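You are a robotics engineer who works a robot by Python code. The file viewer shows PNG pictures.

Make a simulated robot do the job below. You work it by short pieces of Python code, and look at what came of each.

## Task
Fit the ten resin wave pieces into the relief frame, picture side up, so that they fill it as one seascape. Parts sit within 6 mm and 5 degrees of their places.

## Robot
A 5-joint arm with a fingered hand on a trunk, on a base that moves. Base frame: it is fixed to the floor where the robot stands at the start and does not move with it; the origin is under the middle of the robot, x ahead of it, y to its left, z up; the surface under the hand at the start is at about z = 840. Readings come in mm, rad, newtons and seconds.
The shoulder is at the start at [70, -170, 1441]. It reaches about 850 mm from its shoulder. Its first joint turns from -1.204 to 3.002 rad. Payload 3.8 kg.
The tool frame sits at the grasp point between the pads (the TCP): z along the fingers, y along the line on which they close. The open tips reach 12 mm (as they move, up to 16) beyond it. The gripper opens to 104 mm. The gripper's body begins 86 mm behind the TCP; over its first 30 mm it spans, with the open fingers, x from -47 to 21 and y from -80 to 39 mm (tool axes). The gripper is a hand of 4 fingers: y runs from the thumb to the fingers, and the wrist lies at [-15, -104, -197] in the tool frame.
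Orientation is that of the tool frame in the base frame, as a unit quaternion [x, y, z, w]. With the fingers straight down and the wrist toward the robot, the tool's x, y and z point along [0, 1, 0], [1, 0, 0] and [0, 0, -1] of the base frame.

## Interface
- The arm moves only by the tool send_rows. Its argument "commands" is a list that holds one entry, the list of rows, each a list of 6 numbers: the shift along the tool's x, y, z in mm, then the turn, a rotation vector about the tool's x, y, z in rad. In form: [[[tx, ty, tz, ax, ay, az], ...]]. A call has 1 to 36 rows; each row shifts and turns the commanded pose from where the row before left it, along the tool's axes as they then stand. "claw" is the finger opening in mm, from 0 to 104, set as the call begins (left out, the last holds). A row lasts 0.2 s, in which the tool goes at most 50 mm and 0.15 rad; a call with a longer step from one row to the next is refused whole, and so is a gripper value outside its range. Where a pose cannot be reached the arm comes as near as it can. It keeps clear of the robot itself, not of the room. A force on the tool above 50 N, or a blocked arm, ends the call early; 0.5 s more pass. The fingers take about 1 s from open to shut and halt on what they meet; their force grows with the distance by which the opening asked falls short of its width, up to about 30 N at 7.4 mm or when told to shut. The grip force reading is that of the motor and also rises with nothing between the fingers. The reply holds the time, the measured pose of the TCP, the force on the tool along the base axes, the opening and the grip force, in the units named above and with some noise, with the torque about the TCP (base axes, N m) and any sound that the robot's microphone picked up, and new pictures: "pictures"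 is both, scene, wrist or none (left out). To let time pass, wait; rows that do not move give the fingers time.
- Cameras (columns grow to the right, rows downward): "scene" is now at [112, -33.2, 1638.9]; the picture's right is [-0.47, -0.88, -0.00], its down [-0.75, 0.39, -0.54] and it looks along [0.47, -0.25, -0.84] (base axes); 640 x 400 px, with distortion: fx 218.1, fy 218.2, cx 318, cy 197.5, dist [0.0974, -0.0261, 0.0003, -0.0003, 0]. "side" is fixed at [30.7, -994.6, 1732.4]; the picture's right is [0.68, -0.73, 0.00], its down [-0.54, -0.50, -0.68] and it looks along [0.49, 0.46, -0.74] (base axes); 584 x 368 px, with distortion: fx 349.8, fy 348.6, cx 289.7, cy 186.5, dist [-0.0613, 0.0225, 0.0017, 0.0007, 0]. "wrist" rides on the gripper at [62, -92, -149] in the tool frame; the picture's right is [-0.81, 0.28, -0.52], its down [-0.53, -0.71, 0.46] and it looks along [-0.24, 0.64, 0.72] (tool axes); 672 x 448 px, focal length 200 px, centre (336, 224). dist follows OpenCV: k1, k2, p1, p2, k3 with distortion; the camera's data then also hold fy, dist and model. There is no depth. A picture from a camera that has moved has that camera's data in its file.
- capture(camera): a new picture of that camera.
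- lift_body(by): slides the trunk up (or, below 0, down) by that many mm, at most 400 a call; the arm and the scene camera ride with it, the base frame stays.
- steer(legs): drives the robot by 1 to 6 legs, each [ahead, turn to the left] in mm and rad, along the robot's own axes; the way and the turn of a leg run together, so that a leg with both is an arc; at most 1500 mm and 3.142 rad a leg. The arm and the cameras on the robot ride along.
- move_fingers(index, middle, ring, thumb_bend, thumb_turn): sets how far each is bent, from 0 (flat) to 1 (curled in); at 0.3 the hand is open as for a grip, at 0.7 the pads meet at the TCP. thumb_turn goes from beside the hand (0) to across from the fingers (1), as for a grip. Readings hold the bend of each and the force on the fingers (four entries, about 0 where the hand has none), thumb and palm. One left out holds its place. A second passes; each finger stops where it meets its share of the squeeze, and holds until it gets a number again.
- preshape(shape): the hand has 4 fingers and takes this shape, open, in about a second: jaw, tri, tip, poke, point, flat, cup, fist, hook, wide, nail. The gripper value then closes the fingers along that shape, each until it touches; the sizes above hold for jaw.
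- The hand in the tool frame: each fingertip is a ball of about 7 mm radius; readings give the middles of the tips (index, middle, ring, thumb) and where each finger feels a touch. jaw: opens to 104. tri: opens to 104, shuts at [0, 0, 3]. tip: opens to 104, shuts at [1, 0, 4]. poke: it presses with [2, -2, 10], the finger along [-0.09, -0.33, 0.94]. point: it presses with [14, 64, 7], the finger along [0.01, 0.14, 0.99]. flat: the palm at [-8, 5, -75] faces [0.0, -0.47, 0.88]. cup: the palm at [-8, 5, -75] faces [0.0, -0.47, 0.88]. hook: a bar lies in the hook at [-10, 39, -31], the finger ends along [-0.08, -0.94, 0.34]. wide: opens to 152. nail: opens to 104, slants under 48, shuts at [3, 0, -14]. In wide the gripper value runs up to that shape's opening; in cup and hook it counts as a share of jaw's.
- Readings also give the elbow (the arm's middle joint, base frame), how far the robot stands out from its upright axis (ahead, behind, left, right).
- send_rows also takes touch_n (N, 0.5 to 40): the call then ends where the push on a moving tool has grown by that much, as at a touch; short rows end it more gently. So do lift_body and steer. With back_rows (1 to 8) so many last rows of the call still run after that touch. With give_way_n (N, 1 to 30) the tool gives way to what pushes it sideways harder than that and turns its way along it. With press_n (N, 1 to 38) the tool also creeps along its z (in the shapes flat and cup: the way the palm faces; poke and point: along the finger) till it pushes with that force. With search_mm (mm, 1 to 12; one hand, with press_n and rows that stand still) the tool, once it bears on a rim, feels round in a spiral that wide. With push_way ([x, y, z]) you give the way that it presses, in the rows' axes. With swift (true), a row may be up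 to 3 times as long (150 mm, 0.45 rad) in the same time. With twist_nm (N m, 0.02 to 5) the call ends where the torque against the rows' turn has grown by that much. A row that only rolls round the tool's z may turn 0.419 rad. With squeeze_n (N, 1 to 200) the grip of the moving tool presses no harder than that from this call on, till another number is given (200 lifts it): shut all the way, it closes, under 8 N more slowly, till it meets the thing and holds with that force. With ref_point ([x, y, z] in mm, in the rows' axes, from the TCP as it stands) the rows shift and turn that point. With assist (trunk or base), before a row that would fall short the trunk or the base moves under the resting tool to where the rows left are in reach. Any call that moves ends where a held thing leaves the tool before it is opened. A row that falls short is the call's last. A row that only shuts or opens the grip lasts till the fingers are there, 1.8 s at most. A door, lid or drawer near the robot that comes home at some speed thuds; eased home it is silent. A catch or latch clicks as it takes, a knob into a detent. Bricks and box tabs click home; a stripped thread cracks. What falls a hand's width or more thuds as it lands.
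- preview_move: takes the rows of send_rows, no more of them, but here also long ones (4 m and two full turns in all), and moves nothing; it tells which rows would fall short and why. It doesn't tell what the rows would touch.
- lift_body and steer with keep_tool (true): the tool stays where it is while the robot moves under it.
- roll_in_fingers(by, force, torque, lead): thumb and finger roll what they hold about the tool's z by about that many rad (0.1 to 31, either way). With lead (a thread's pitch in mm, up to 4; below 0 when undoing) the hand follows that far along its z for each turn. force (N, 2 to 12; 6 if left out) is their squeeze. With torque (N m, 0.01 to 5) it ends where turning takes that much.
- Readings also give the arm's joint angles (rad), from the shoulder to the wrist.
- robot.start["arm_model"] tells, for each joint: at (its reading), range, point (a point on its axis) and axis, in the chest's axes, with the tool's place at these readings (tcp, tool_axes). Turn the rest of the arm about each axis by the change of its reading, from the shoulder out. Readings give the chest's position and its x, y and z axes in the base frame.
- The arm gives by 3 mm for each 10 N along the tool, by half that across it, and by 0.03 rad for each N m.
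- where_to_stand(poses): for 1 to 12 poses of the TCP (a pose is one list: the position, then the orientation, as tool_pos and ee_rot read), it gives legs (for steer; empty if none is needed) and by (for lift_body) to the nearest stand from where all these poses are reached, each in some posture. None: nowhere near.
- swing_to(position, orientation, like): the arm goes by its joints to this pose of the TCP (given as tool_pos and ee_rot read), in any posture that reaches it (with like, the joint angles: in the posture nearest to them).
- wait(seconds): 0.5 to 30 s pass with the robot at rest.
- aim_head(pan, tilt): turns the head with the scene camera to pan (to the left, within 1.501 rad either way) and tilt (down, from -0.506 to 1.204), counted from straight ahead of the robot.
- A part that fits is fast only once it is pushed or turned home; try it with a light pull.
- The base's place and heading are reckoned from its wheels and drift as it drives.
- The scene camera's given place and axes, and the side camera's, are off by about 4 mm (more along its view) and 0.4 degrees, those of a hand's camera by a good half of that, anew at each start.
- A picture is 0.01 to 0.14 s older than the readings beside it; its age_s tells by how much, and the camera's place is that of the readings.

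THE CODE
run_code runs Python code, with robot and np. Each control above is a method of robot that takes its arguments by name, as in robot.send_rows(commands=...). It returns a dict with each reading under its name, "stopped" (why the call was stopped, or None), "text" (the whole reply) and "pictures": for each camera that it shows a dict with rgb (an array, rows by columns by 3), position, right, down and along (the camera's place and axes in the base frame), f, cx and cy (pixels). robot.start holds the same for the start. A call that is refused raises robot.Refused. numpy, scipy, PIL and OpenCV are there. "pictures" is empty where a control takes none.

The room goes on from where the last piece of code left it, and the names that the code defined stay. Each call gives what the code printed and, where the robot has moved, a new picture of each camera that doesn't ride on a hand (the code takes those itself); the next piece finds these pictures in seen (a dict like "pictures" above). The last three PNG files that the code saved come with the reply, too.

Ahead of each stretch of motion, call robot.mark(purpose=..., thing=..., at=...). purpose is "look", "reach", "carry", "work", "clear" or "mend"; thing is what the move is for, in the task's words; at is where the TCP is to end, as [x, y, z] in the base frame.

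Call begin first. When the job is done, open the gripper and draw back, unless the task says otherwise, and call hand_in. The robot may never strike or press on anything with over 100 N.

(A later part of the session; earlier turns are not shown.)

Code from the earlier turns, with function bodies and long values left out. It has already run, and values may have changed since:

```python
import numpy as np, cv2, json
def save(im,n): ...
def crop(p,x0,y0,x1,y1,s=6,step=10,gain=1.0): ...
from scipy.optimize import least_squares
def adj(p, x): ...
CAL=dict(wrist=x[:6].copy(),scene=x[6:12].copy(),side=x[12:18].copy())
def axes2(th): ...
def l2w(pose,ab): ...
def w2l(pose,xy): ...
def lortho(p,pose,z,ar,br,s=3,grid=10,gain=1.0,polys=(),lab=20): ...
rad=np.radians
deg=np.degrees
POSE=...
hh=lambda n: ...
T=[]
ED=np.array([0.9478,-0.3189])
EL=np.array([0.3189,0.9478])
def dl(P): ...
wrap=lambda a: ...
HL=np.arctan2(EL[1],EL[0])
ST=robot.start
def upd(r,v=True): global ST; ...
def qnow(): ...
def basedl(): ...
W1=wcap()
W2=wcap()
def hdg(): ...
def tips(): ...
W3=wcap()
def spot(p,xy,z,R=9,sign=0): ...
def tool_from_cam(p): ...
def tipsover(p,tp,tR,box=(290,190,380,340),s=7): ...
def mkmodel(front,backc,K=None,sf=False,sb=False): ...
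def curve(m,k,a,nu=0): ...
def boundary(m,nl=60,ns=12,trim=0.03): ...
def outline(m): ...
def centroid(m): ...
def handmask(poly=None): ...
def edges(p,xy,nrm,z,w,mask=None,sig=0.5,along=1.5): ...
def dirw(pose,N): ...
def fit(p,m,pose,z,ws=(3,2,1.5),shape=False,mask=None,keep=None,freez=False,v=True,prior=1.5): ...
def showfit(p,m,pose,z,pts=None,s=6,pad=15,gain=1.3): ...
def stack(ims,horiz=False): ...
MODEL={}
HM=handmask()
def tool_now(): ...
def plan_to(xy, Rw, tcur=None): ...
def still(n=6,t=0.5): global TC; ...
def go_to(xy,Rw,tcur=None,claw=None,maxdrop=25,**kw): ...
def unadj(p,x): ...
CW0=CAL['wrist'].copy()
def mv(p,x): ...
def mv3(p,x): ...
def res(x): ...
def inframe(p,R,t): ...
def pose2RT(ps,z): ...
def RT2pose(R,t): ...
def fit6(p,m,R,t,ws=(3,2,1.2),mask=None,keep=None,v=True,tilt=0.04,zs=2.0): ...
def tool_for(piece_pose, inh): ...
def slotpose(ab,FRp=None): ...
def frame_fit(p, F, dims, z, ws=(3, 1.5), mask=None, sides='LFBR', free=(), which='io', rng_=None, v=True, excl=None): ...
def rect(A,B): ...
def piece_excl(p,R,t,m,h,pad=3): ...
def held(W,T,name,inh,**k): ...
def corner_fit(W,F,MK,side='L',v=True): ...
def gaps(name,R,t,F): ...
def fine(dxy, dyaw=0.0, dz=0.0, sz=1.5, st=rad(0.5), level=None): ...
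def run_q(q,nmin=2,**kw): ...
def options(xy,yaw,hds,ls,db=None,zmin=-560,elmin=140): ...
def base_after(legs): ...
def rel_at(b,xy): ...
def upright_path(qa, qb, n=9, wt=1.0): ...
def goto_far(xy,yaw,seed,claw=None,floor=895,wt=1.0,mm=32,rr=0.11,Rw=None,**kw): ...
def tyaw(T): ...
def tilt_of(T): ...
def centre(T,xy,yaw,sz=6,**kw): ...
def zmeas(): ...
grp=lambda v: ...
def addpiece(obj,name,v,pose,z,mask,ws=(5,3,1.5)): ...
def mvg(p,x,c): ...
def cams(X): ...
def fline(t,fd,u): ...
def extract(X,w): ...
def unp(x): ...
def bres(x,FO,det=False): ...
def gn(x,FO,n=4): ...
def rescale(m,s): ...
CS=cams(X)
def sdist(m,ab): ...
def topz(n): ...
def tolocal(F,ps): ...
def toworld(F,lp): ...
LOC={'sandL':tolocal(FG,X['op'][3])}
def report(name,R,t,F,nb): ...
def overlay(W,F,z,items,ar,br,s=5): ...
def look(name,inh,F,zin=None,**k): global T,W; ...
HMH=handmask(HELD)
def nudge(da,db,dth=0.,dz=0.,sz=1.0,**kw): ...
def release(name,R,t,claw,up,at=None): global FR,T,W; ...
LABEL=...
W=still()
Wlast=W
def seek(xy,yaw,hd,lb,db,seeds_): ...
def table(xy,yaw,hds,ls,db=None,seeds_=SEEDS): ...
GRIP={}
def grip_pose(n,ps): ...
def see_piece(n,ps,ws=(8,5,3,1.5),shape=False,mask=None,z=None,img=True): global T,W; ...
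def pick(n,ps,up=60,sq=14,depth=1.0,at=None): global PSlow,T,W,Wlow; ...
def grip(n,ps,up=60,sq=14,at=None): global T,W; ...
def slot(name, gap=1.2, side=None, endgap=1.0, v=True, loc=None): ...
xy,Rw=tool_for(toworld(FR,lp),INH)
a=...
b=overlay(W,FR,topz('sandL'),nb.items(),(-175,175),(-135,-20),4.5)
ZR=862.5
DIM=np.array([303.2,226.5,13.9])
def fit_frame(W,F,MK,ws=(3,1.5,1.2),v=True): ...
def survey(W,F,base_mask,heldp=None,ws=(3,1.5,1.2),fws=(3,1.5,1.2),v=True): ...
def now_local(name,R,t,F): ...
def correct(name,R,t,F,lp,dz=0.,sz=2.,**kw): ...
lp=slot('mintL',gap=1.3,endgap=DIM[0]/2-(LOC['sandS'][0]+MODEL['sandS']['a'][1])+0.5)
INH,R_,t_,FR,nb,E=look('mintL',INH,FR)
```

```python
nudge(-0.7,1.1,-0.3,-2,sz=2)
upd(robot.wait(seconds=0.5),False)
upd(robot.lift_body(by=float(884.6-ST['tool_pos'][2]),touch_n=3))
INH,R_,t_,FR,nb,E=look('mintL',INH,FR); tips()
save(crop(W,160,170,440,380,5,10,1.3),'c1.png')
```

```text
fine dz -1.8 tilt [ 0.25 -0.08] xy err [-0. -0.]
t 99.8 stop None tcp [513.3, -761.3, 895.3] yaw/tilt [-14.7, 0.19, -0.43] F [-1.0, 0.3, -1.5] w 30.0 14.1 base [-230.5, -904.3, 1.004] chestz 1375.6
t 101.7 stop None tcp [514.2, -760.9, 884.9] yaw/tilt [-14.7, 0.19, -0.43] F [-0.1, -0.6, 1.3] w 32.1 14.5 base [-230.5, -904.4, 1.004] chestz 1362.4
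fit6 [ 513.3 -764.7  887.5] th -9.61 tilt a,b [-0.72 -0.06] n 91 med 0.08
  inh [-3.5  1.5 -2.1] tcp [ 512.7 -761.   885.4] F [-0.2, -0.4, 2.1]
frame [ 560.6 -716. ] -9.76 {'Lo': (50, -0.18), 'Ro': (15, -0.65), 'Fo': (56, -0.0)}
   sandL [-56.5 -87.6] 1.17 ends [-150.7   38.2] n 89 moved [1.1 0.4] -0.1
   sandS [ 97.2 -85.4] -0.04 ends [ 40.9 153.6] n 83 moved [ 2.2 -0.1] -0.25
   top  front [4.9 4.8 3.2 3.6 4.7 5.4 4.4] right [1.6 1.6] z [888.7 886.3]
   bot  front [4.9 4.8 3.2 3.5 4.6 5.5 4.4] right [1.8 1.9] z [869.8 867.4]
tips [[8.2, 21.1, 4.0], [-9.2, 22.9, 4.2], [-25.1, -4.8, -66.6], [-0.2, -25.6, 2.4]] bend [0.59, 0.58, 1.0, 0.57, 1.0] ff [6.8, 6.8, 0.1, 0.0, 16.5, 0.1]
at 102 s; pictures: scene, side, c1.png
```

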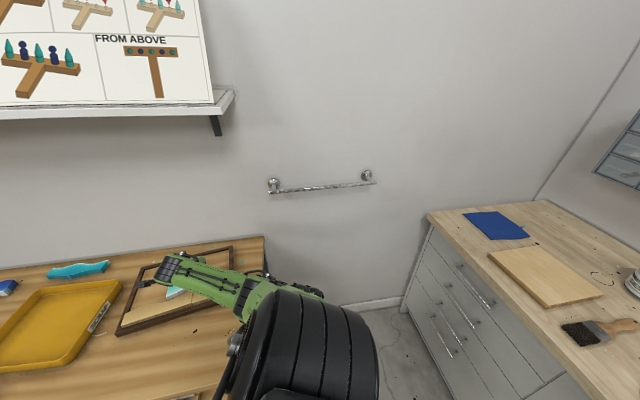

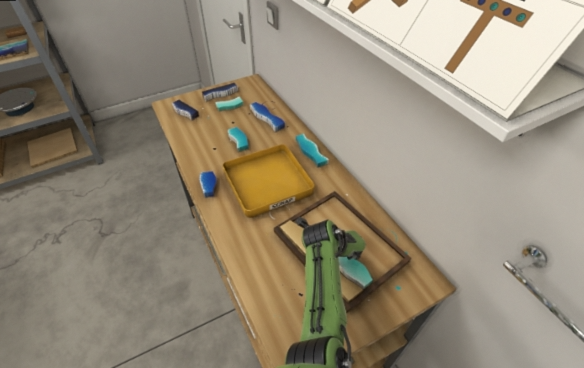

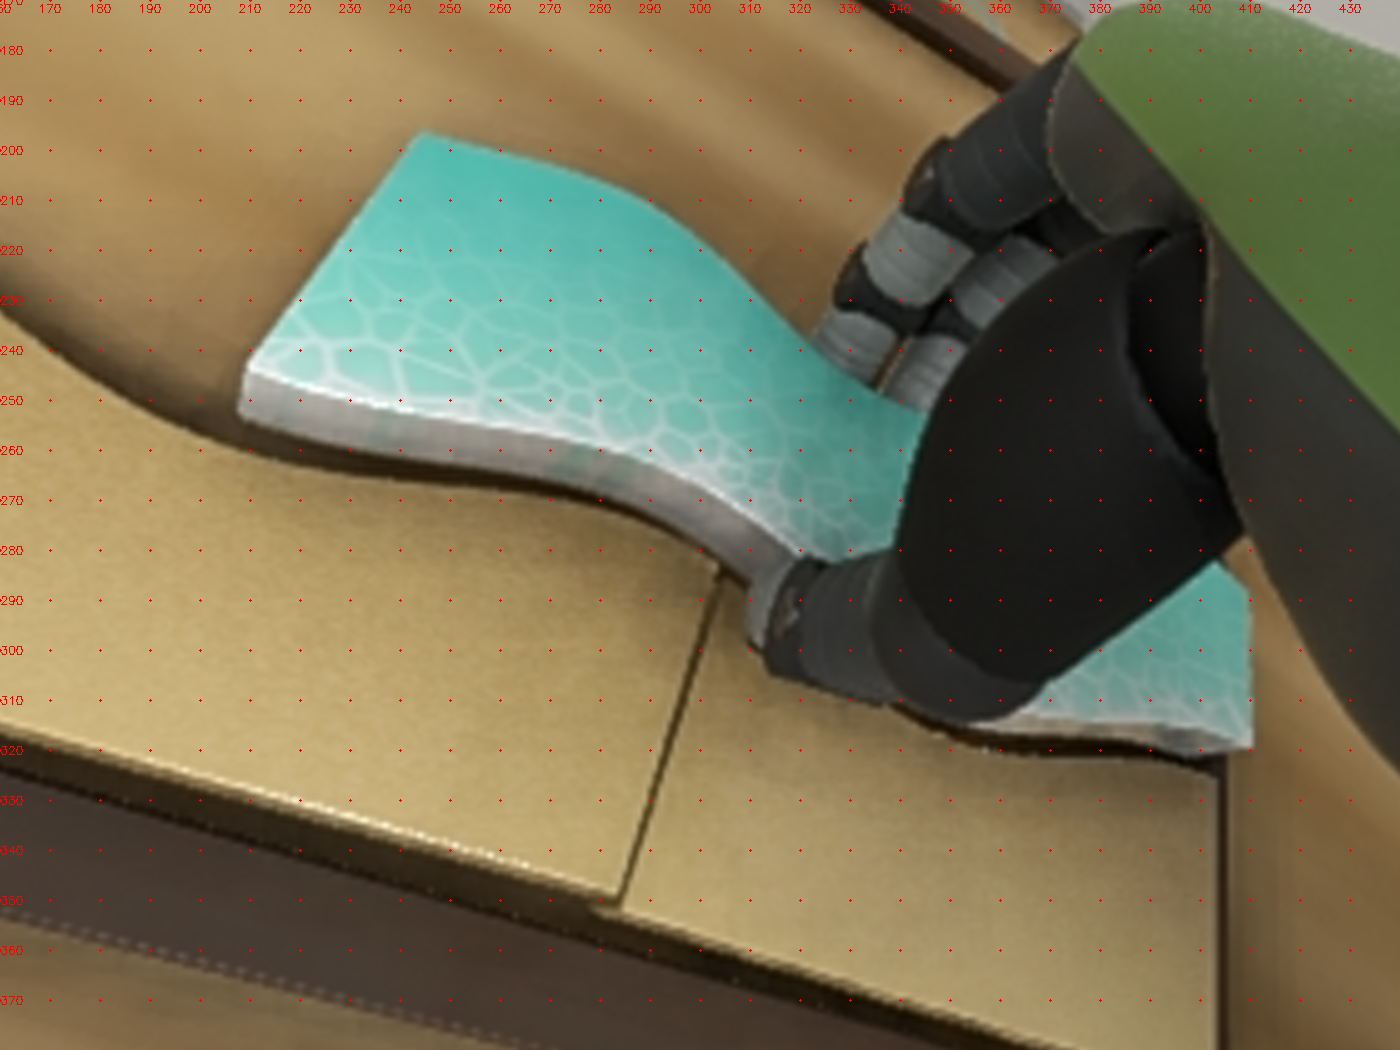

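```python
ZR=864.3; ZF=857.1; DIM=np.array([302.,225.7,13.8])
VIEWS=[('mintL',W,T)]
Wp=W
for n in ('sandL','sandS'):
    for WW,mk in ((Wlast,HM),(W,np.maximum(HMH,piece_excl(W,R_,t_,MODEL['mintL'],20,2)))):
        ps,_,z,E=fit(WW,MODEL[n],toworld(FR,LOC[n]),874,(4,2,1.5),False,mk,freez=True,v=False); print(n,round(z,1),'scale for 874.9',round((WW['position'][2]-874.9)/(WW['position'][2]-z),4),len(E))
ea,eb=axes2(FR[2])
run_q([fine(0.2*ea-0.5*eb,0,1.8,sz=0.2),fine(0.8*ea-5.5*eb,0,2.0,sz=0.2)],nmin=4)
INH,R_,t_,FR,nb,E=look('mintL',INH,FR,ws=(4,2,1.2)); tips(); VIEWS.append(('mintL',W,T))
save(crop(W,160,170,440,380,5,10,1.3),'c1.png')
```

```text
sandL 870.6 scale for 874.9 0.9797 144
sandL 872.9 scale for 874.9 0.9877 89
sandS 870.3 scale for 874.9 0.9786 88
sandS 877.2 scale for 874.9 1.0147 84
fine dz 1.8 tilt [-0.1   0.04] xy err [0. 0.]
fine dz 2.0 tilt [-0.13  0.04] xy err [0. 0.]
t 103.4 stop None tcp [507.9, -760.6, 887.6] yaw/tilt [-14.7, 0.19, -0.43] F [1.2, 0.0, -1.8] w 32.0 14.6 base [-230.5, -904.3, 1.004] chestz 1362.9
fit6 [ 507.2 -764.8  888.6] th -8.99 tilt a,b [-1.04  0.08] n 89 med 0.09
  inh [-3.9  1.5 -2.1] tcp [ 506.8 -760.7  886.5] F [0.8, -0.2, -1.7]
frame [ 559.7 -717.1] -9.73 {'Lo': (52, 0.05), 'Fb': (60, 0.08), 'Bo': (52, 0.32)}
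   sandL [-59.  -88.8] 0.56 ends [-153.3   35.7] n 89 moved [-1.4 -0.9] -0.71
   sandS [ 92.2 -86.8] 0.64 ends [ 35.8 148.6] n 82 moved [-2.8 -1.5] 0.42
   top  front [-0.1 -0.1 -0.4  1.7  1.   0.4  1.9] right [0.9 1.3] z [890.3 886.9]
   bot  front [-0.1  0.1 -0.4  1.6  1.1  0.5  1.6] right [1.2 1.7] z [871.4 868. ]
tips [[8.2, 21.1, 4.0], [-9.2, 22.9, 4.2], [-25.1, -4.8, -66.6], [-0.2, -25.6, 2.4]] bend [0.59, 0.58, 1.0, 0.56, 1.0] ff [6.5, 6.8, 0.0, 0.1, 12.5, 0.1]
at 104 s; pictures: scene, side, c1.png
```

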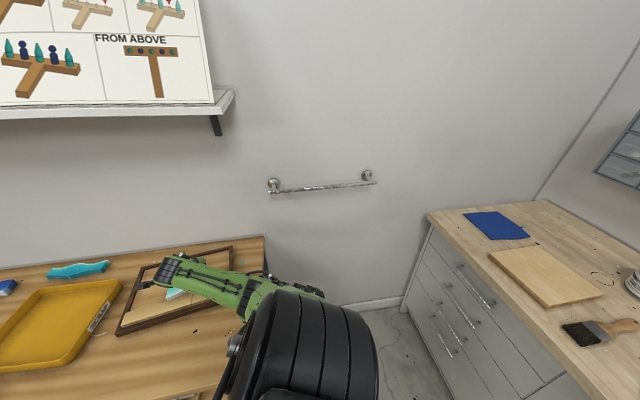

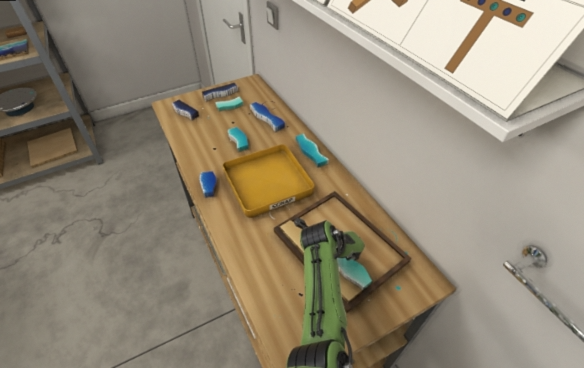

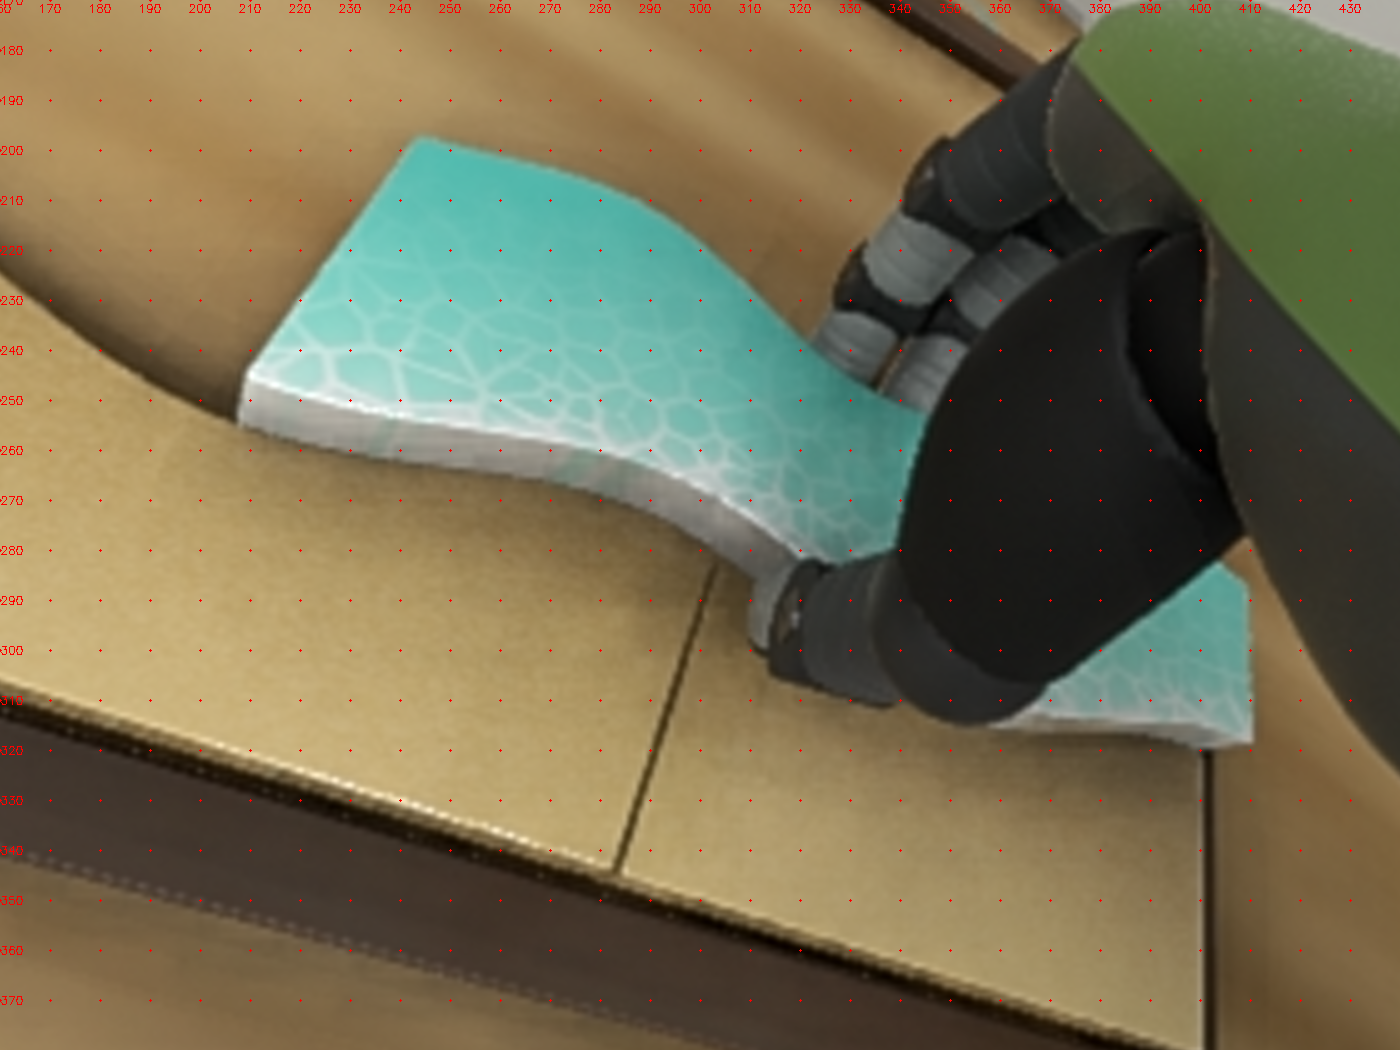

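```python
for n in nb: LOC[n]=tolocal(FR,nb[n])
R2,t2=release('mintL',R_,t_,52,70); VIEWS.append((None,W,T))
save(crop(W,160,170,440,380,5,10,1.3),'c1.png')
upd(robot.lift_body(by=70))
W=still(); T=TC; VIEWS.append((None,W,T)); print(T[0],ST['tool_pos']); FR,nb=survey(W,FR,HM,ws=(4,2,1.2))
save(stack([overlay(W,FR,topz('sandL'),[(n,nb[n]) for n in ('sandL','sandS')],(-175,175),(-135,-40),4.5),overlay(W,FR,topz('mintL'),[('mintL',nb['mintL'])],(-175,175),(-85,0),4.5)]),'c2.png')
```

```text
t 105.2 stop None tcp [507.0, -759.4, 885.9] yaw/tilt [-14.7, 0.19, -0.43] F [0.4, -0.3, -1.1] w 51.5 0.1 base [-230.5, -904.4, 1.004] chestz 1364.0
fit6 [ 507.5 -764.5  876.1] th -9.07 tilt a,b [0.18 0.22] n 86 med 0.07
  top should be 878.0
t 107.1 stop None tcp [506.3, -761.5, 955.2] yaw/tilt [-14.7, 0.19, -0.43] F [-0.1, 0.9, -0.5] w 51.5 0.0 base [-230.5, -904.4, 1.004] chestz 1432.5
[ 506.453 -760.306  956.997] [506.9, -760.4, 957.3]
frame [ 560.5 -716.6] -9.77 {'Lo': (64, -0.08), 'Ro': (13, -1.11), 'Fb': (68, 0.12), 'Bo': (50, 0.42)}
   sandL [-58.3 -89.2] 0.26 ends [-152.6   36.4] n 140 moved [ 0.7 -0.4] -0.3
   sandS [ 92.7 -87.2] -0.23 ends [ 36.3 149.1] n 91 moved [ 0.5 -0.4] -0.87
   mintL [ 56.3 -45. ] 0.61 ends [-38.1 150.3] n 85 moved [ 0.8 -1.6] -0.04
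at 108 s; pictures: scene, side, c1.png, c2.png
```

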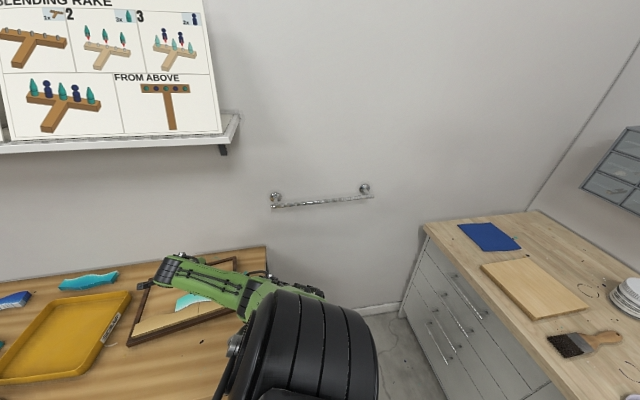

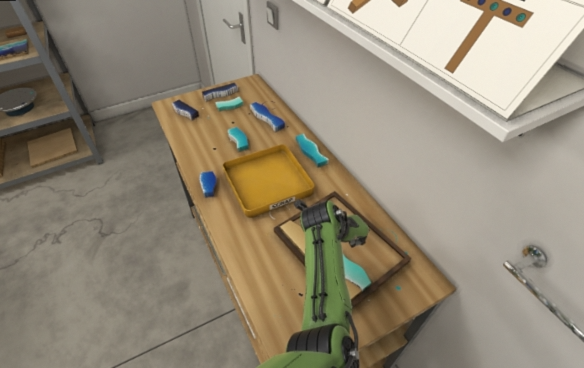

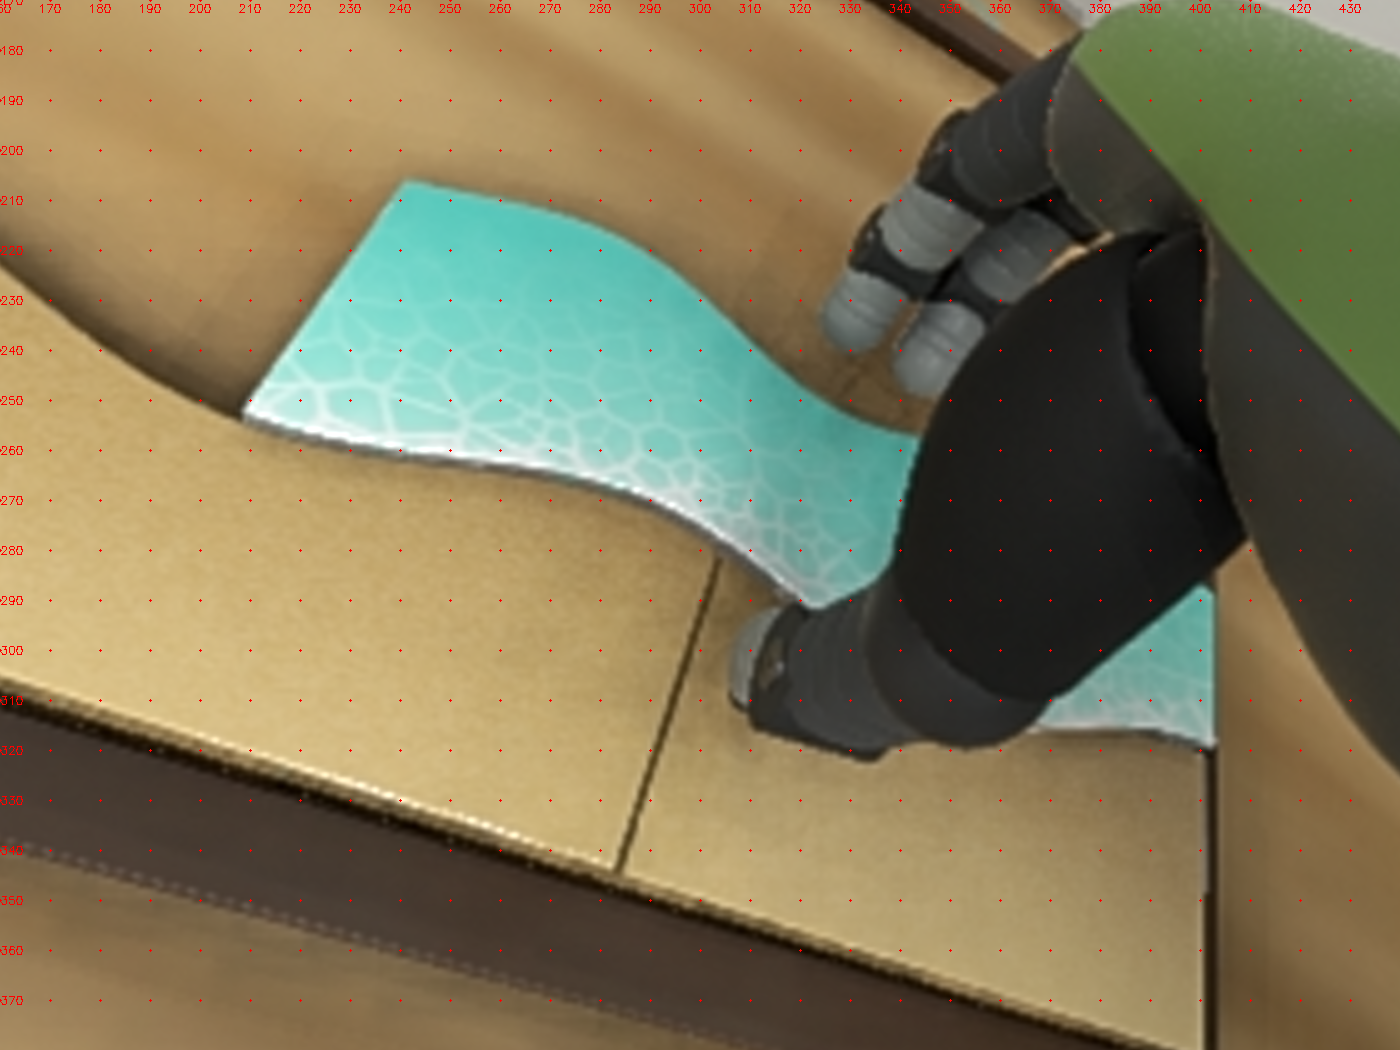

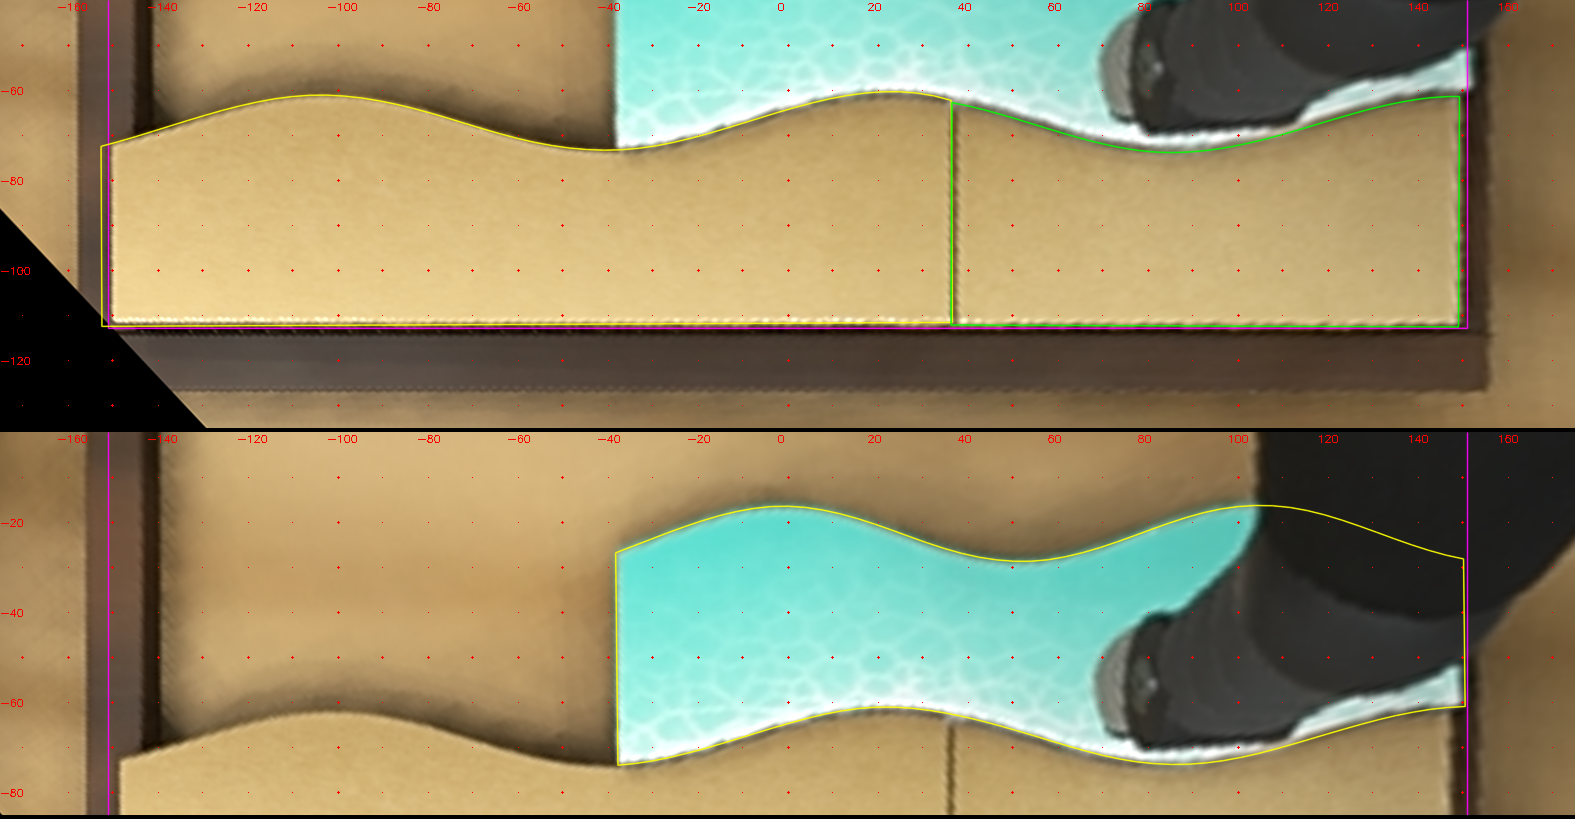

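```python
for n,s_ in (('sandL',0.989),('sandS',0.991),('mintL',0.989)): MODEL[n]=rescale(MODEL[n],s_)
FR,nb=survey(W,FR,HM)
for n in nb: LOC[n]=tolocal(FR,nb[n])
ZO=2.1   # apparent extra height of things on the table
W3n=adj(unadj(W3,CW0),CAL['wrist']); W1n=adj(unadj(W1,CW0),CAL['wrist']); W2n=adj(unadj(W2,CW0),CAL['wrist'])
for n in ('mintS','navyA','navyB','tealS','blueL','blueS','tealL'): POSE[n]=np.array(POSE[n],float)
src2=dict(mintS=CS[9],navyA=W3n,navyB=W1n,tealS=CS[0],blueL=CS[9],blueS=CS[0],tealL=CS[20])
T_=[]
for n in src2:
    im=lortho(src2[n],POSE[n],840+ZO+hh(n),(-110,110),(-45,50),3.6,gain=1.3); cv2.putText(im,n,(30,35),0,0.7,(255,255,255),2); T_.append(im)
T_.append(lortho(CS[0],POSE['tealL'],840+ZO+24,(-110,110),(-45,50),3.6,gain=1.3))
save(np.vstack([np.hstack(T_[i:i+2]) for i in range(0,8,2)]),'c1.png')
```

```text
frame [ 560.5 -716.6] -9.77 {'Lo': (64, -0.08), 'Ro': (13, -1.1), 'Fb': (68, 0.12), 'Bo': (50, 0.43)}
   sandL [-57.4 -89.3] 0.08 ends [-150.7   36.2] n 140 moved [ 1.6 -0.5] -0.49
   sandS [ 93.5 -87.5] -0.08 ends [ 37.7 149.4] n 84 moved [ 1.3 -0.7] -0.73
   mintL [ 55.5 -45. ] 0.6 ends [-37.9 148.4] n 86 moved [-0.1 -1.6] -0.06
at 108 s; pictures: c1.png
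```

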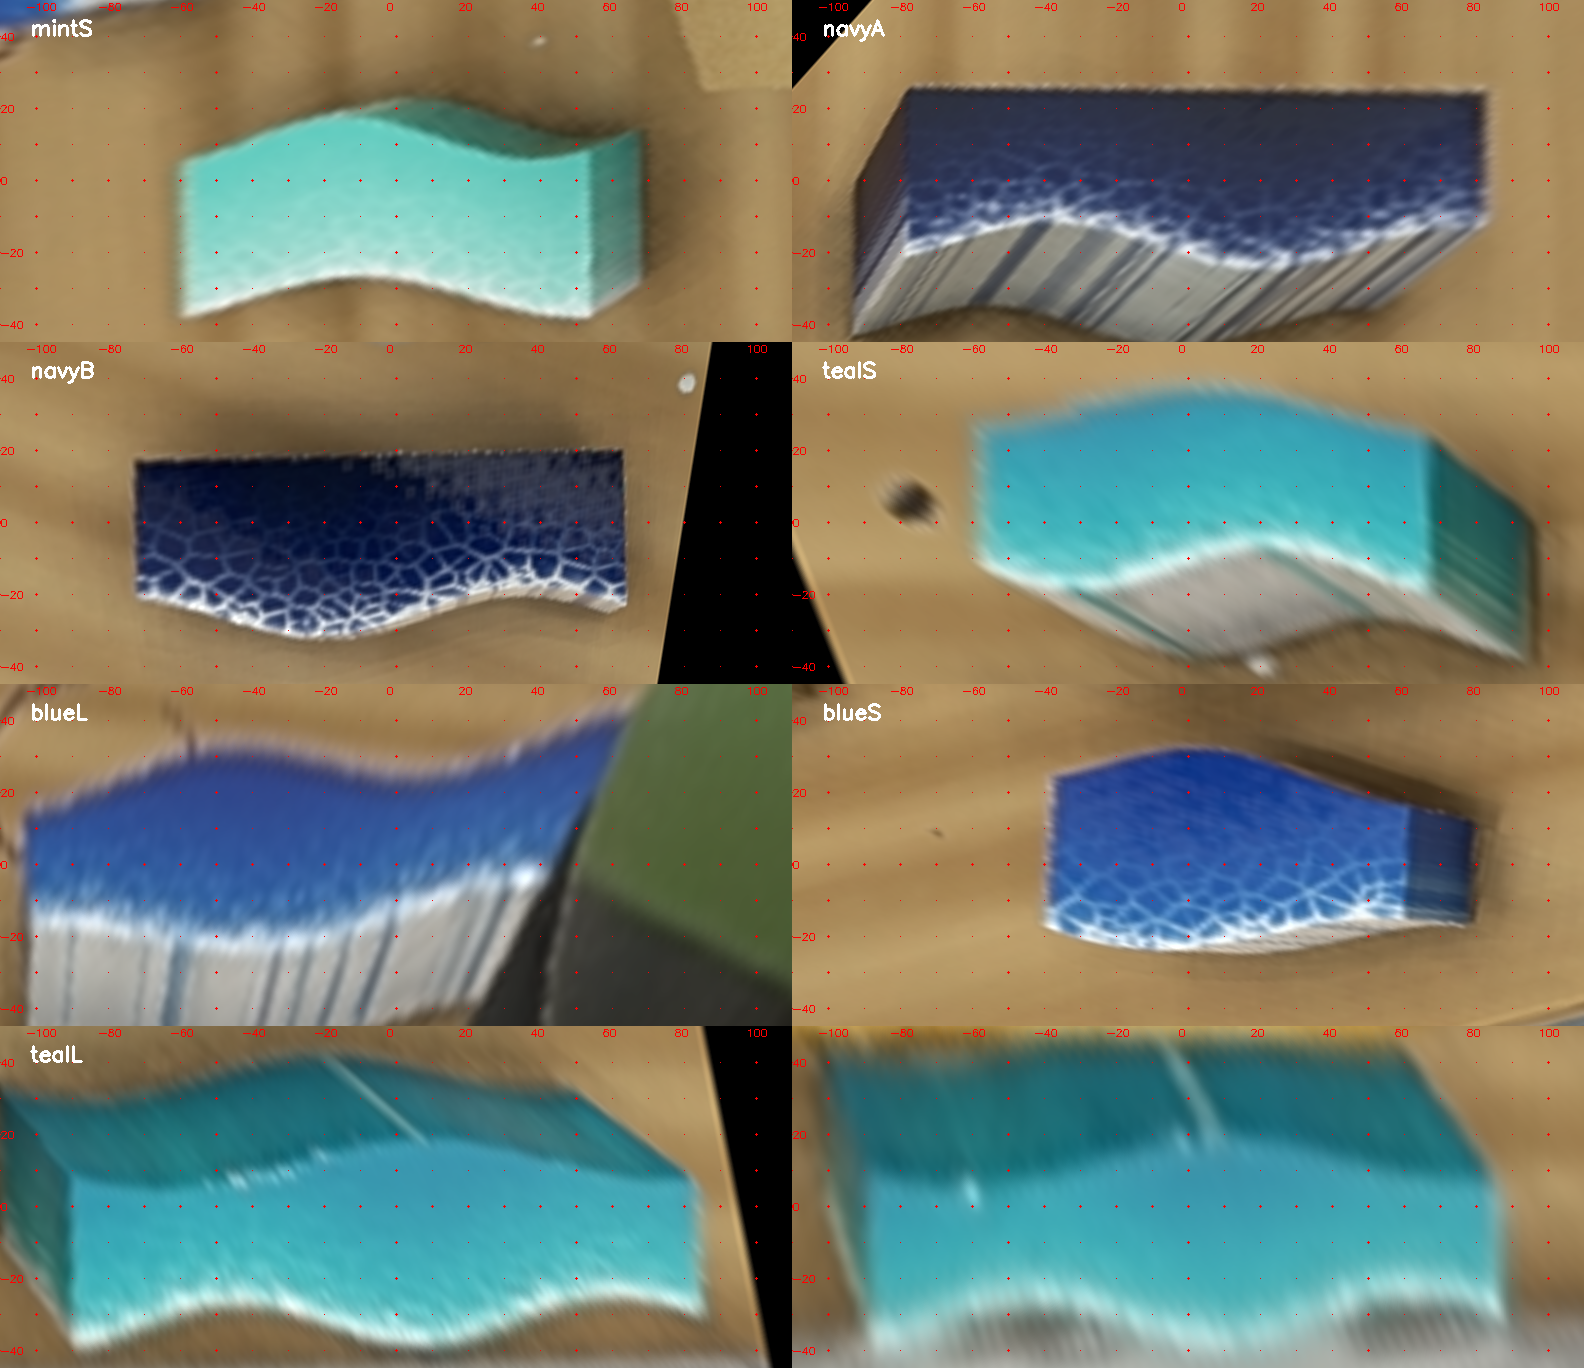

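```python
RAWO=dict(
mintS=([(-59.5,-38),(-35,-30.5),(-10,-26.8),(15,-31),(38,-37),(54,-38.3)],[(-59.5,5.5),(-35,13),(-13,17.6),(10,13),(37,6),(54,8)],0),
navyA=([(-78,-21),(-58,-15),(-38,-11.3),(-15,-15.5),(5,-21.5),(24,-24.5),(50,-19),(70,-13.5),(83,-12.3)],[(-78,26),(83,24.6)],-0.5),
navyB=([(-72,-21),(-50,-26.5),(-22,-32.5),(5,-26.5),(35,-18.7),(50,-19.3),(64,-23)],[(-72.5,17.3),(63,20.3)],1.3),
tealS=([(-59,-12),(-45,-17),(-28,-19),(-5,-13.5),(22,-6.5),(45,-12),(66,-19)],[(-59,26),(-35,30),(-10,35.5),(10,37.5),(35,32.5),(66,25)],0),
blueL=([(-102,-15),(-75,-19),(-45,-23),(-12,-16),(18,-6),(45,-2),(72,-5),(95,-9)],[(-102,13),(-75,24),(-45,32),(-15,27),(10,25),(40,33),(72,42),(93,39)],3),
blueS=([(-39,-17.5),(-20,-22),(0,-23.5),(25,-20.5),(45,-16.5),(61,-15)],[(-38,24.5),(-18,30),(3,32.7),(25,28),(45,20.5),(61,16.5)],-0.5),
tealL=([(-90,-39),(-70,-32.5),(-45,-26),(-20,-32),(8,-39),(35,-32),(62,-25),(86,-30)],[(-90,9),(-65,5),(-35,9.5),(-5,17),(15,18.5),(45,13),(70,8),(84,8)],0.5))
def recentre(m,ps):
    c=centroid(m); return dict(a=m['a']-c[0],f=m['f']-c[1],b=m['b']-c[1]),np.r_[l2w(ps,c),ps[2]]
for n,(f,b,rt) in RAWO.items():
    p1=np.r_[POSE[n][:2],POSE[n][2]+rad(rt)]; f=w2l(p1,l2w(POSE[n],f)); b=w2l(p1,l2w(POSE[n],b)); L=f[-1,0]-f[0,0]
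    MODEL[n],POSE[n]=recentre(mkmodel(f,b,K=int(round(L/19))+1,sb=n[:4]=='navy'),p1); print(n,POSE[n][:2].round(1),round(deg(POSE[n][2]),1),round(L),dl(np.r_[POSE[n][:2],0])[:2])
print(basedl())
S2=[[0.81,0.33,0.29,-1.74,2.76],[0.5,0.3,0.8,-1.7,2.5],[0.3,0.5,0.8,-1.4,2.2],[0.9,0.5,0.3,-1.5,2.2],[0.2,0.6,1.0,-1.3,1.8]]
table(POSE['mintS'][:2],POSE['mintS'][2],(21,31,41,51,61,71),range(-200,800,50),db=75,seeds_=S2)
```

```text
mintS [809.4 100.6] -112.0 114 [735. 353.]
navyA [839.9 206.7] 71.5 161 [730. 464.]
navyB [639.5 212.7] 2.8 136 [538. 406.]
tealS [ 677.8 -115.2] -20.0 125 [679. 107.]
blueL [859.4 -83.1] -10.0 197 [841. 195.]
blueS [ 442.5 -226.8] -33.5 100 [492. -74.]
tealL [ 820.7 -367.6] 160.5 176 [895. -87.]
[  69.95 -930.7    57.52]
21 550:-519/0.17/r2.0 600:-557/0.17/r1.9 700:-554/0.19/r1.8
31 400:-506/0.14/r2.1
41 300:-540/0.15/r2.3
51 200:-523/0.17/r2.3
61 100:-453/0.18/r2.3
71
at 108 s; pictures: none, as the robot has not moved
```

```python
GRIP['mintS']=(0,-2)
g,yw,wd=grip_pose('mintS',POSE['mintS']); print(wd)
table(g,yw,(52,55,58,61,64),range(40,260,15),db=80,seeds_=S2)
def drive_plan(d,l,hd,arc=110):
    goal=d*ED+l*EL; b=basedl(); sg=np.sign(l-b[1]); h0=hdg(); dist=abs(l-b[1]); arc=min(arc,dist/3)
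    def mk(x): return [[float(sg*arc),float(x[0]-h0)],[float(x[1]),0.],[float(sg*arc),float(rad(hd)-x[0])]]
    s=least_squares(lambda x:base_after(mk(x))[:2]-goal,[HL,sg*(dist-2*arc)]); legs=mk(s.x); out=[]
    for s_,t_ in legs:   # a turn too small to matter is spread over the straight
        if out and (abs(t_)<0.02 and abs(out[-1][1])<0.02): out[-1]=[out[-1][0]+s_,out[-1][1]+t_]
        else: out.append([s_,t_])
    dm=max(base_after(out[:i+1])[:2]@ED for i in range(len(out))); print('legs',np.round(out,3).tolist(),'max d',round(dm)); return out
legs=drive_plan(80,140,58)
```

```text
43.078993604662074
52 145:-468/0.13/r2.4 160:-493/0.15/r2.4 175:-512/0.17/r2.4 190:-527/0.18/r2.4 205:-539/0.19/r2.3
55 115:-446/0.12/r2.4 130:-474/0.15/r2.4 145:-494/0.17/r2.4 160:-509/0.19/r2.4 175:-522/0.20/r2.4
58 100:-448/0.15/r2.4 115:-471/0.17/r2.4 130:-488/0.20/r2.4
61 70:-414/0.13/r2.4 85:-442/0.17/r2.4 100:-463/0.19/r2.4
64 55:-405/0.14/r2.4 70:-431/0.17/r2.4
legs [[110.0, 0.258], [852.737, 0.0], [110.0, -0.251]] max d 82
at 108 s; pictures: none, as the robot has not moved
```

```python
def see_piece(n,ps,ws=(8,5,3,1.5),shape=False,mask=None,z=None,img=True):
    global W,T
    W=still(); T=TC; z=840+ZO+hh(n) if z is None else z; mask=HM if mask is None else mask
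    ps,m,z,E=fit(W,MODEL[n],ps,z,ws,False,mask)
    if shape: ps,m,z,E=fit(W,MODEL[n],ps,z,(2,1.5,1.2),True,mask,prior=2)
    xy,yw,wd=grip_pose(n,ps); print('  to go',(xy-T[0][:2]).round(1),round(deg(wrap(yw-tyaw(T))),1),'width',round(wd,1),'z',round(zmeas(),1))
    if img: save(showfit(W,m,ps,z,E),'c1.png')
    VIEWS.append((n+'_t',W,T)); return ps,m
robot.mark(purpose='reach',thing=LABEL['mintS'],at=[float(g[0]),float(g[1]),860])
upd(robot.steer(legs=drive_plan(80,150,55))); print(basedl())
Wa=still(); VIEWS.append(('pass',Wa,TC))
goto_far(g,yw,[0.7,0.45,0.5,-1.6,2.4],claw=66,floor=905); print(qnow())
ps,m=see_piece('mintS',POSE['mintS'],(12,8,5,3,1.5),shape=True)
save(stack([Wa['rgb'].astype(np.uint8),W['rgb'].astype(np.uint8)],True),'c2.png')
```

```text
legs [[110.0, 0.261], [863.238, 0.0], [110.0, -0.306]] max d 82
t 114.5 stop None tcp [878.3, 230.8, 955.5] yaw/tilt [-18.14, 0.27, -0.37] F [0.8, 1.6, -0.4] w 51.5 0.1 base [134.2, 132.6, 0.945] chestz 1432.8
[ 84.91 168.47  54.14]
[ 0.757  0.617  0.226 -1.579  2.367] {'z': -522, 'sv': np.float64(0.188), 'mg': np.float64(0.19), 'el': 341}
rows 20 z -476 -522 -476 -522 tilt 1.7 sv 0.22 ymin -626
t 119.5 stop None tcp [807.8, 98.0, 911.5] yaw/tilt [-114.01, -0.02, -0.11] F [-0.8, 0.7, -0.1] w 65.6 0.0 base [134.3, 132.6, 0.945] chestz 1434.3
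[ 0.759  0.616  0.227 -1.581  2.37 ]
fit [814.8  94.9] -113.19 z 863.0 n 93 med|r| 0.37 L [113.5]
fit [814.8  94.8] -113.07 z 863.0 n 93 med|r| 0.04 L [113.1]
  to go [ 5.6 -8.1] -1.2 width 43.1 z 911.2
at 120 s; pictures: scene, side, c1.png, c2.png
```

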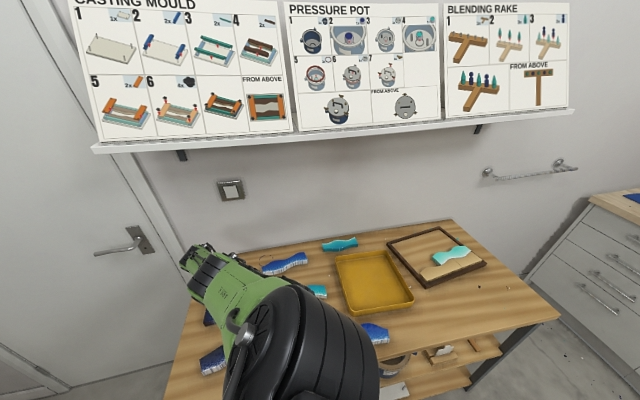

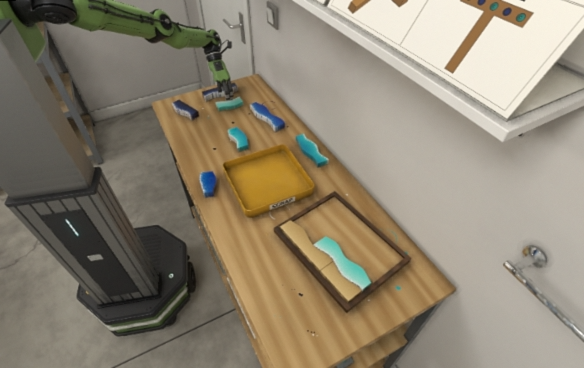

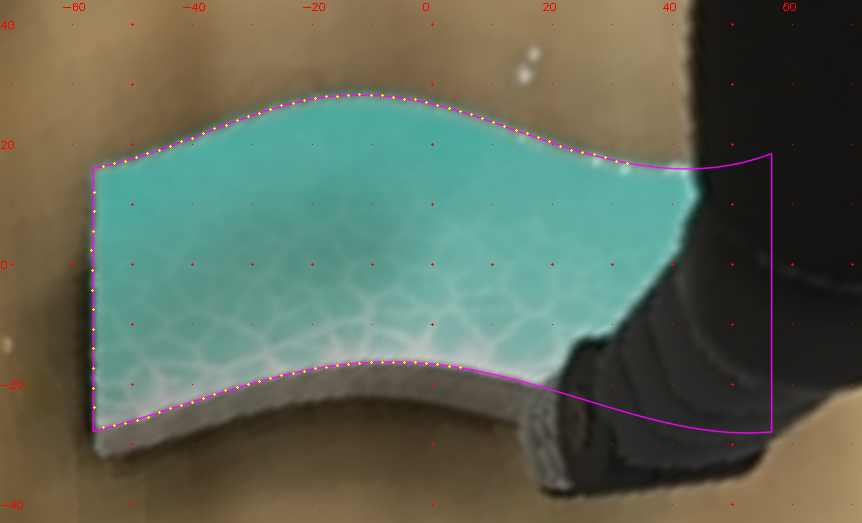

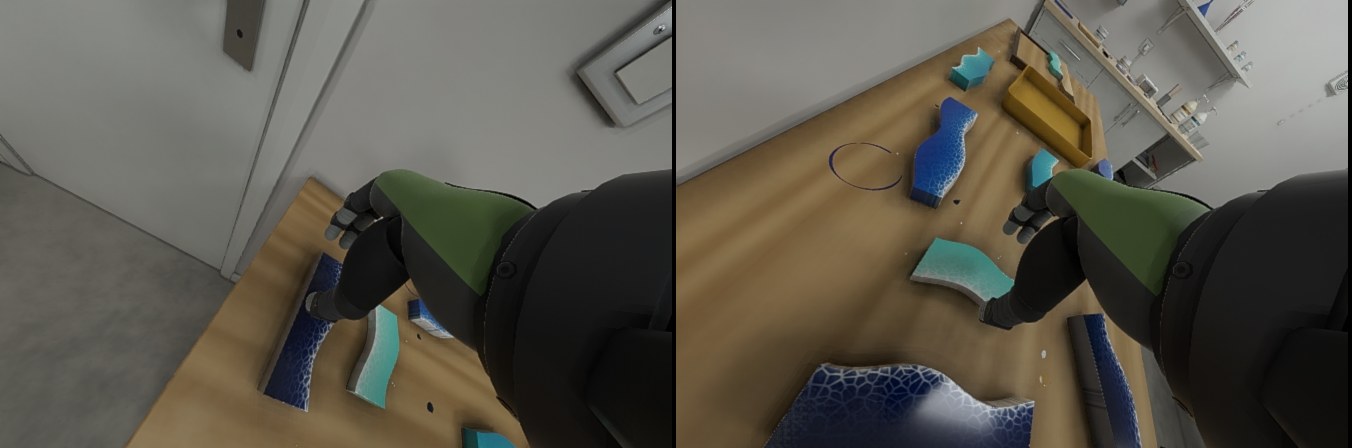

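```python
def multifit(name,views,ws=(2,1.5,1.2),prior=2.5,v=True,dzs=0.7):
    # views: (camera, pose, z, mask); shared outline, own pose and a small height error per view
    m={k:x.copy() for k,x in MODEL[name].items()}; m0={k:x.copy() for k,x in m.items()}; nf,nb=len(m['f']),len(m['b']); ps=[np.array(q[1],float) for q in views]; zs=[q[2] for q in views]; ns=2+nf+nb
    for w in ws:
        P,N=boundary(m); ob=[]
        for (c,_,z0,mk),p_,z in zip(views,ps,zs):
            E,ok,g=edges(c,l2w(p_,P),dirw(p_,N),z,w,mk); sg=0.3*np.maximum(1,np.linalg.norm(np.c_[E,np.full(len(E),z)]-c['position'],axis=1)/200)**2; ob.append((E,ok,sg))
        def up(x): return dict(a=m['a']+x[:2],f=m['f']+x[2:2+nf],b=m['b']+x[2+nf:ns])
        def rs(x):
            mm=up(x); P2,N2=boundary(mm); r=[(mm[k]-m0[k])/prior for k in 'afb']
            for i,(E,ok,sg) in enumerate(ob):
                y=x[ns+4*i:ns+4*i+4]; c=views[i][0]['position']; E2=c[:2]+(E-c[:2])*(zs[i]+y[3]-c[2])/(zs[i]-c[2])
                r+=[(np.sum((w2l(ps[i]+y[:3]*[1,1,.01],E2)-P2)*N2,1)/sg)[ok],y[:3]/20,[(zs[i]+y[3]-views[i][2])/dzs*3]]
            return np.concatenate(r)
        s=least_squares(rs,np.zeros(ns+4*len(views)),loss='soft_l1'); m=up(s.x)
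        for i in range(len(views)): y=s.x[ns+4*i:ns+4*i+4]; ps[i]=ps[i]+y[:3]*[1,1,.01]; zs[i]+=y[3]
    if v: print(name,'L',np.diff(m['a']).round(1),'n',[int(o[1].sum()) for o in ob],'dz',np.round(np.array(zs)-[q[2] for q in views],1),'centroid',centroid(m).round(1))
    return m,ps,zs
MODEL['mintS']=m; zt=840+ZO+hh('mintS')
pa,_,_,_=fit(Wa,m,ps,zt,(4,2),False,HM); p9,_,_,_=fit(CS[9],m,POSE['mintS'],zt,(4,2),False,HMH)
m,pss,zs=multifit('mintS',[(W,ps,zt,HM),(Wa,pa,zt,HM),(CS[9],p9,zt,HMH)])
MODEL['mintS'],ps=recentre(m,pss[0])
save(stack([showfit(Wa,m,pss[1],zs[1]),showfit(CS[9],m,pss[2],zs[2])],True),'c2.png')
g,yw,wd=grip_pose('mintS',ps); centre(T,g,yw)
ps,_=see_piece('mintS',ps,(3,2),img=False)
INH=pick('mintS',ps,up=70)
```

```text
fit [813.2  95.1] -113.06 z 863.0 n 125 med|r| 0.09 L [113.1]
fit [809.5 100.5] -111.65 z 863.0 n 144 med|r| 0.13 L [113.1]
mintS L [113.] n [93, 125, 141] dz [-0.  -0.1  0.1] centroid [-0.3 -0. ]
fine dz 8.6 tilt [-0.07 -0.13] xy err [-0.  0.]
t 120.7 stop None tcp [814.5, 88.9, 920.5] yaw/tilt [-114.82, -0.14, -0.09] F [0.0, -0.2, -0.7] w 65.6 0.0 base [134.3, 132.6, 0.945] chestz 1434.3
fit [814.9  95.2] -113.04 z 863.0 n 85 med|r| 0.1 L [113.]
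  to go [-0.3  0.9] -0.3 width 42.7 z 920.3
t 122.2 stop None tcp [814.0, 87.9, 887.5] yaw/tilt [-114.82, -0.02, -0.11] F [0.2, 0.0, -0.1] w 65.6 0.0 base [134.3, 132.6, 0.945] chestz 1400.1
fit [815.3  95.5] -113.45 z 863.0 n 77 med|r| 0.17 L [113.]
  to go [-0.1  1.8] -0.6 width 42.7 z 886.5
t 123.7 stop None tcp [814.1, 90.0, 861.4] yaw/tilt [-114.82, -0.02, -0.11] F [0.4, -0.7, 0.6] w 65.6 0.1 base [134.3, 132.6, 0.945] chestz 1372.5
fit [815.4  95.1] -113.07 z 863.0 n 62 med|r| 0.08 L [113.]
  to go [-0.5  0.9] -0.2 width 42.7 z 860.7
t 125.7 stop None tcp [814.1, 89.8, 860.9] yaw/tilt [-114.82, -0.02, -0.11] F [0.3, 1.7, -0.7] w 37.9 13.9 base [134.3, 132.6, 0.945] chestz 1372.5
tips [[9.2, 25.2, 3.8], [-8.9, 22.8, 3.8], [-25.8, -7.8, -56.1], [0.7, -29.6, 3.3]] bend [0.56, 0.57, 0.95, 0.54, 1.0] ff [2.6, 2.0, 0.0, 0.0, 4.7, 0.1]
fit [816.1  95.8] -111.39 z 863.1 n 64 med|r| 0.13 L [113.]
  inh [-0.6 -6.4 -2.9]
t 127.6 stop None tcp [814.0, 90.1, 928.0] yaw/tilt [-115.18, 0.31, -0.19] F [-0.7, -0.3, -1.9] w 36.4 13.7 base [134.2, 132.6, 0.945] chestz 1443.5
fit6 [815.1  95.8 933. ] th 248.78 tilt a,b [-0.08 -1.42] n 65 med 0.09
  inh [-1.3 -6.3 -2.3] F [0.1, 0.2, -2.3]
tips [[9.2, 25.2, 3.8], [-8.4, 22.6, 3.3], [-25.9, -3.2, -66.1], [-0.1, -28.1, 3.8]] bend [0.56, 0.58, 1.0, 0.55, 1.0] ff [7.3, 6.1, 0.0, 0.0, 13.4, 0.0]
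at 128 s; pictures: scene, side, c2.png, c1.png
```

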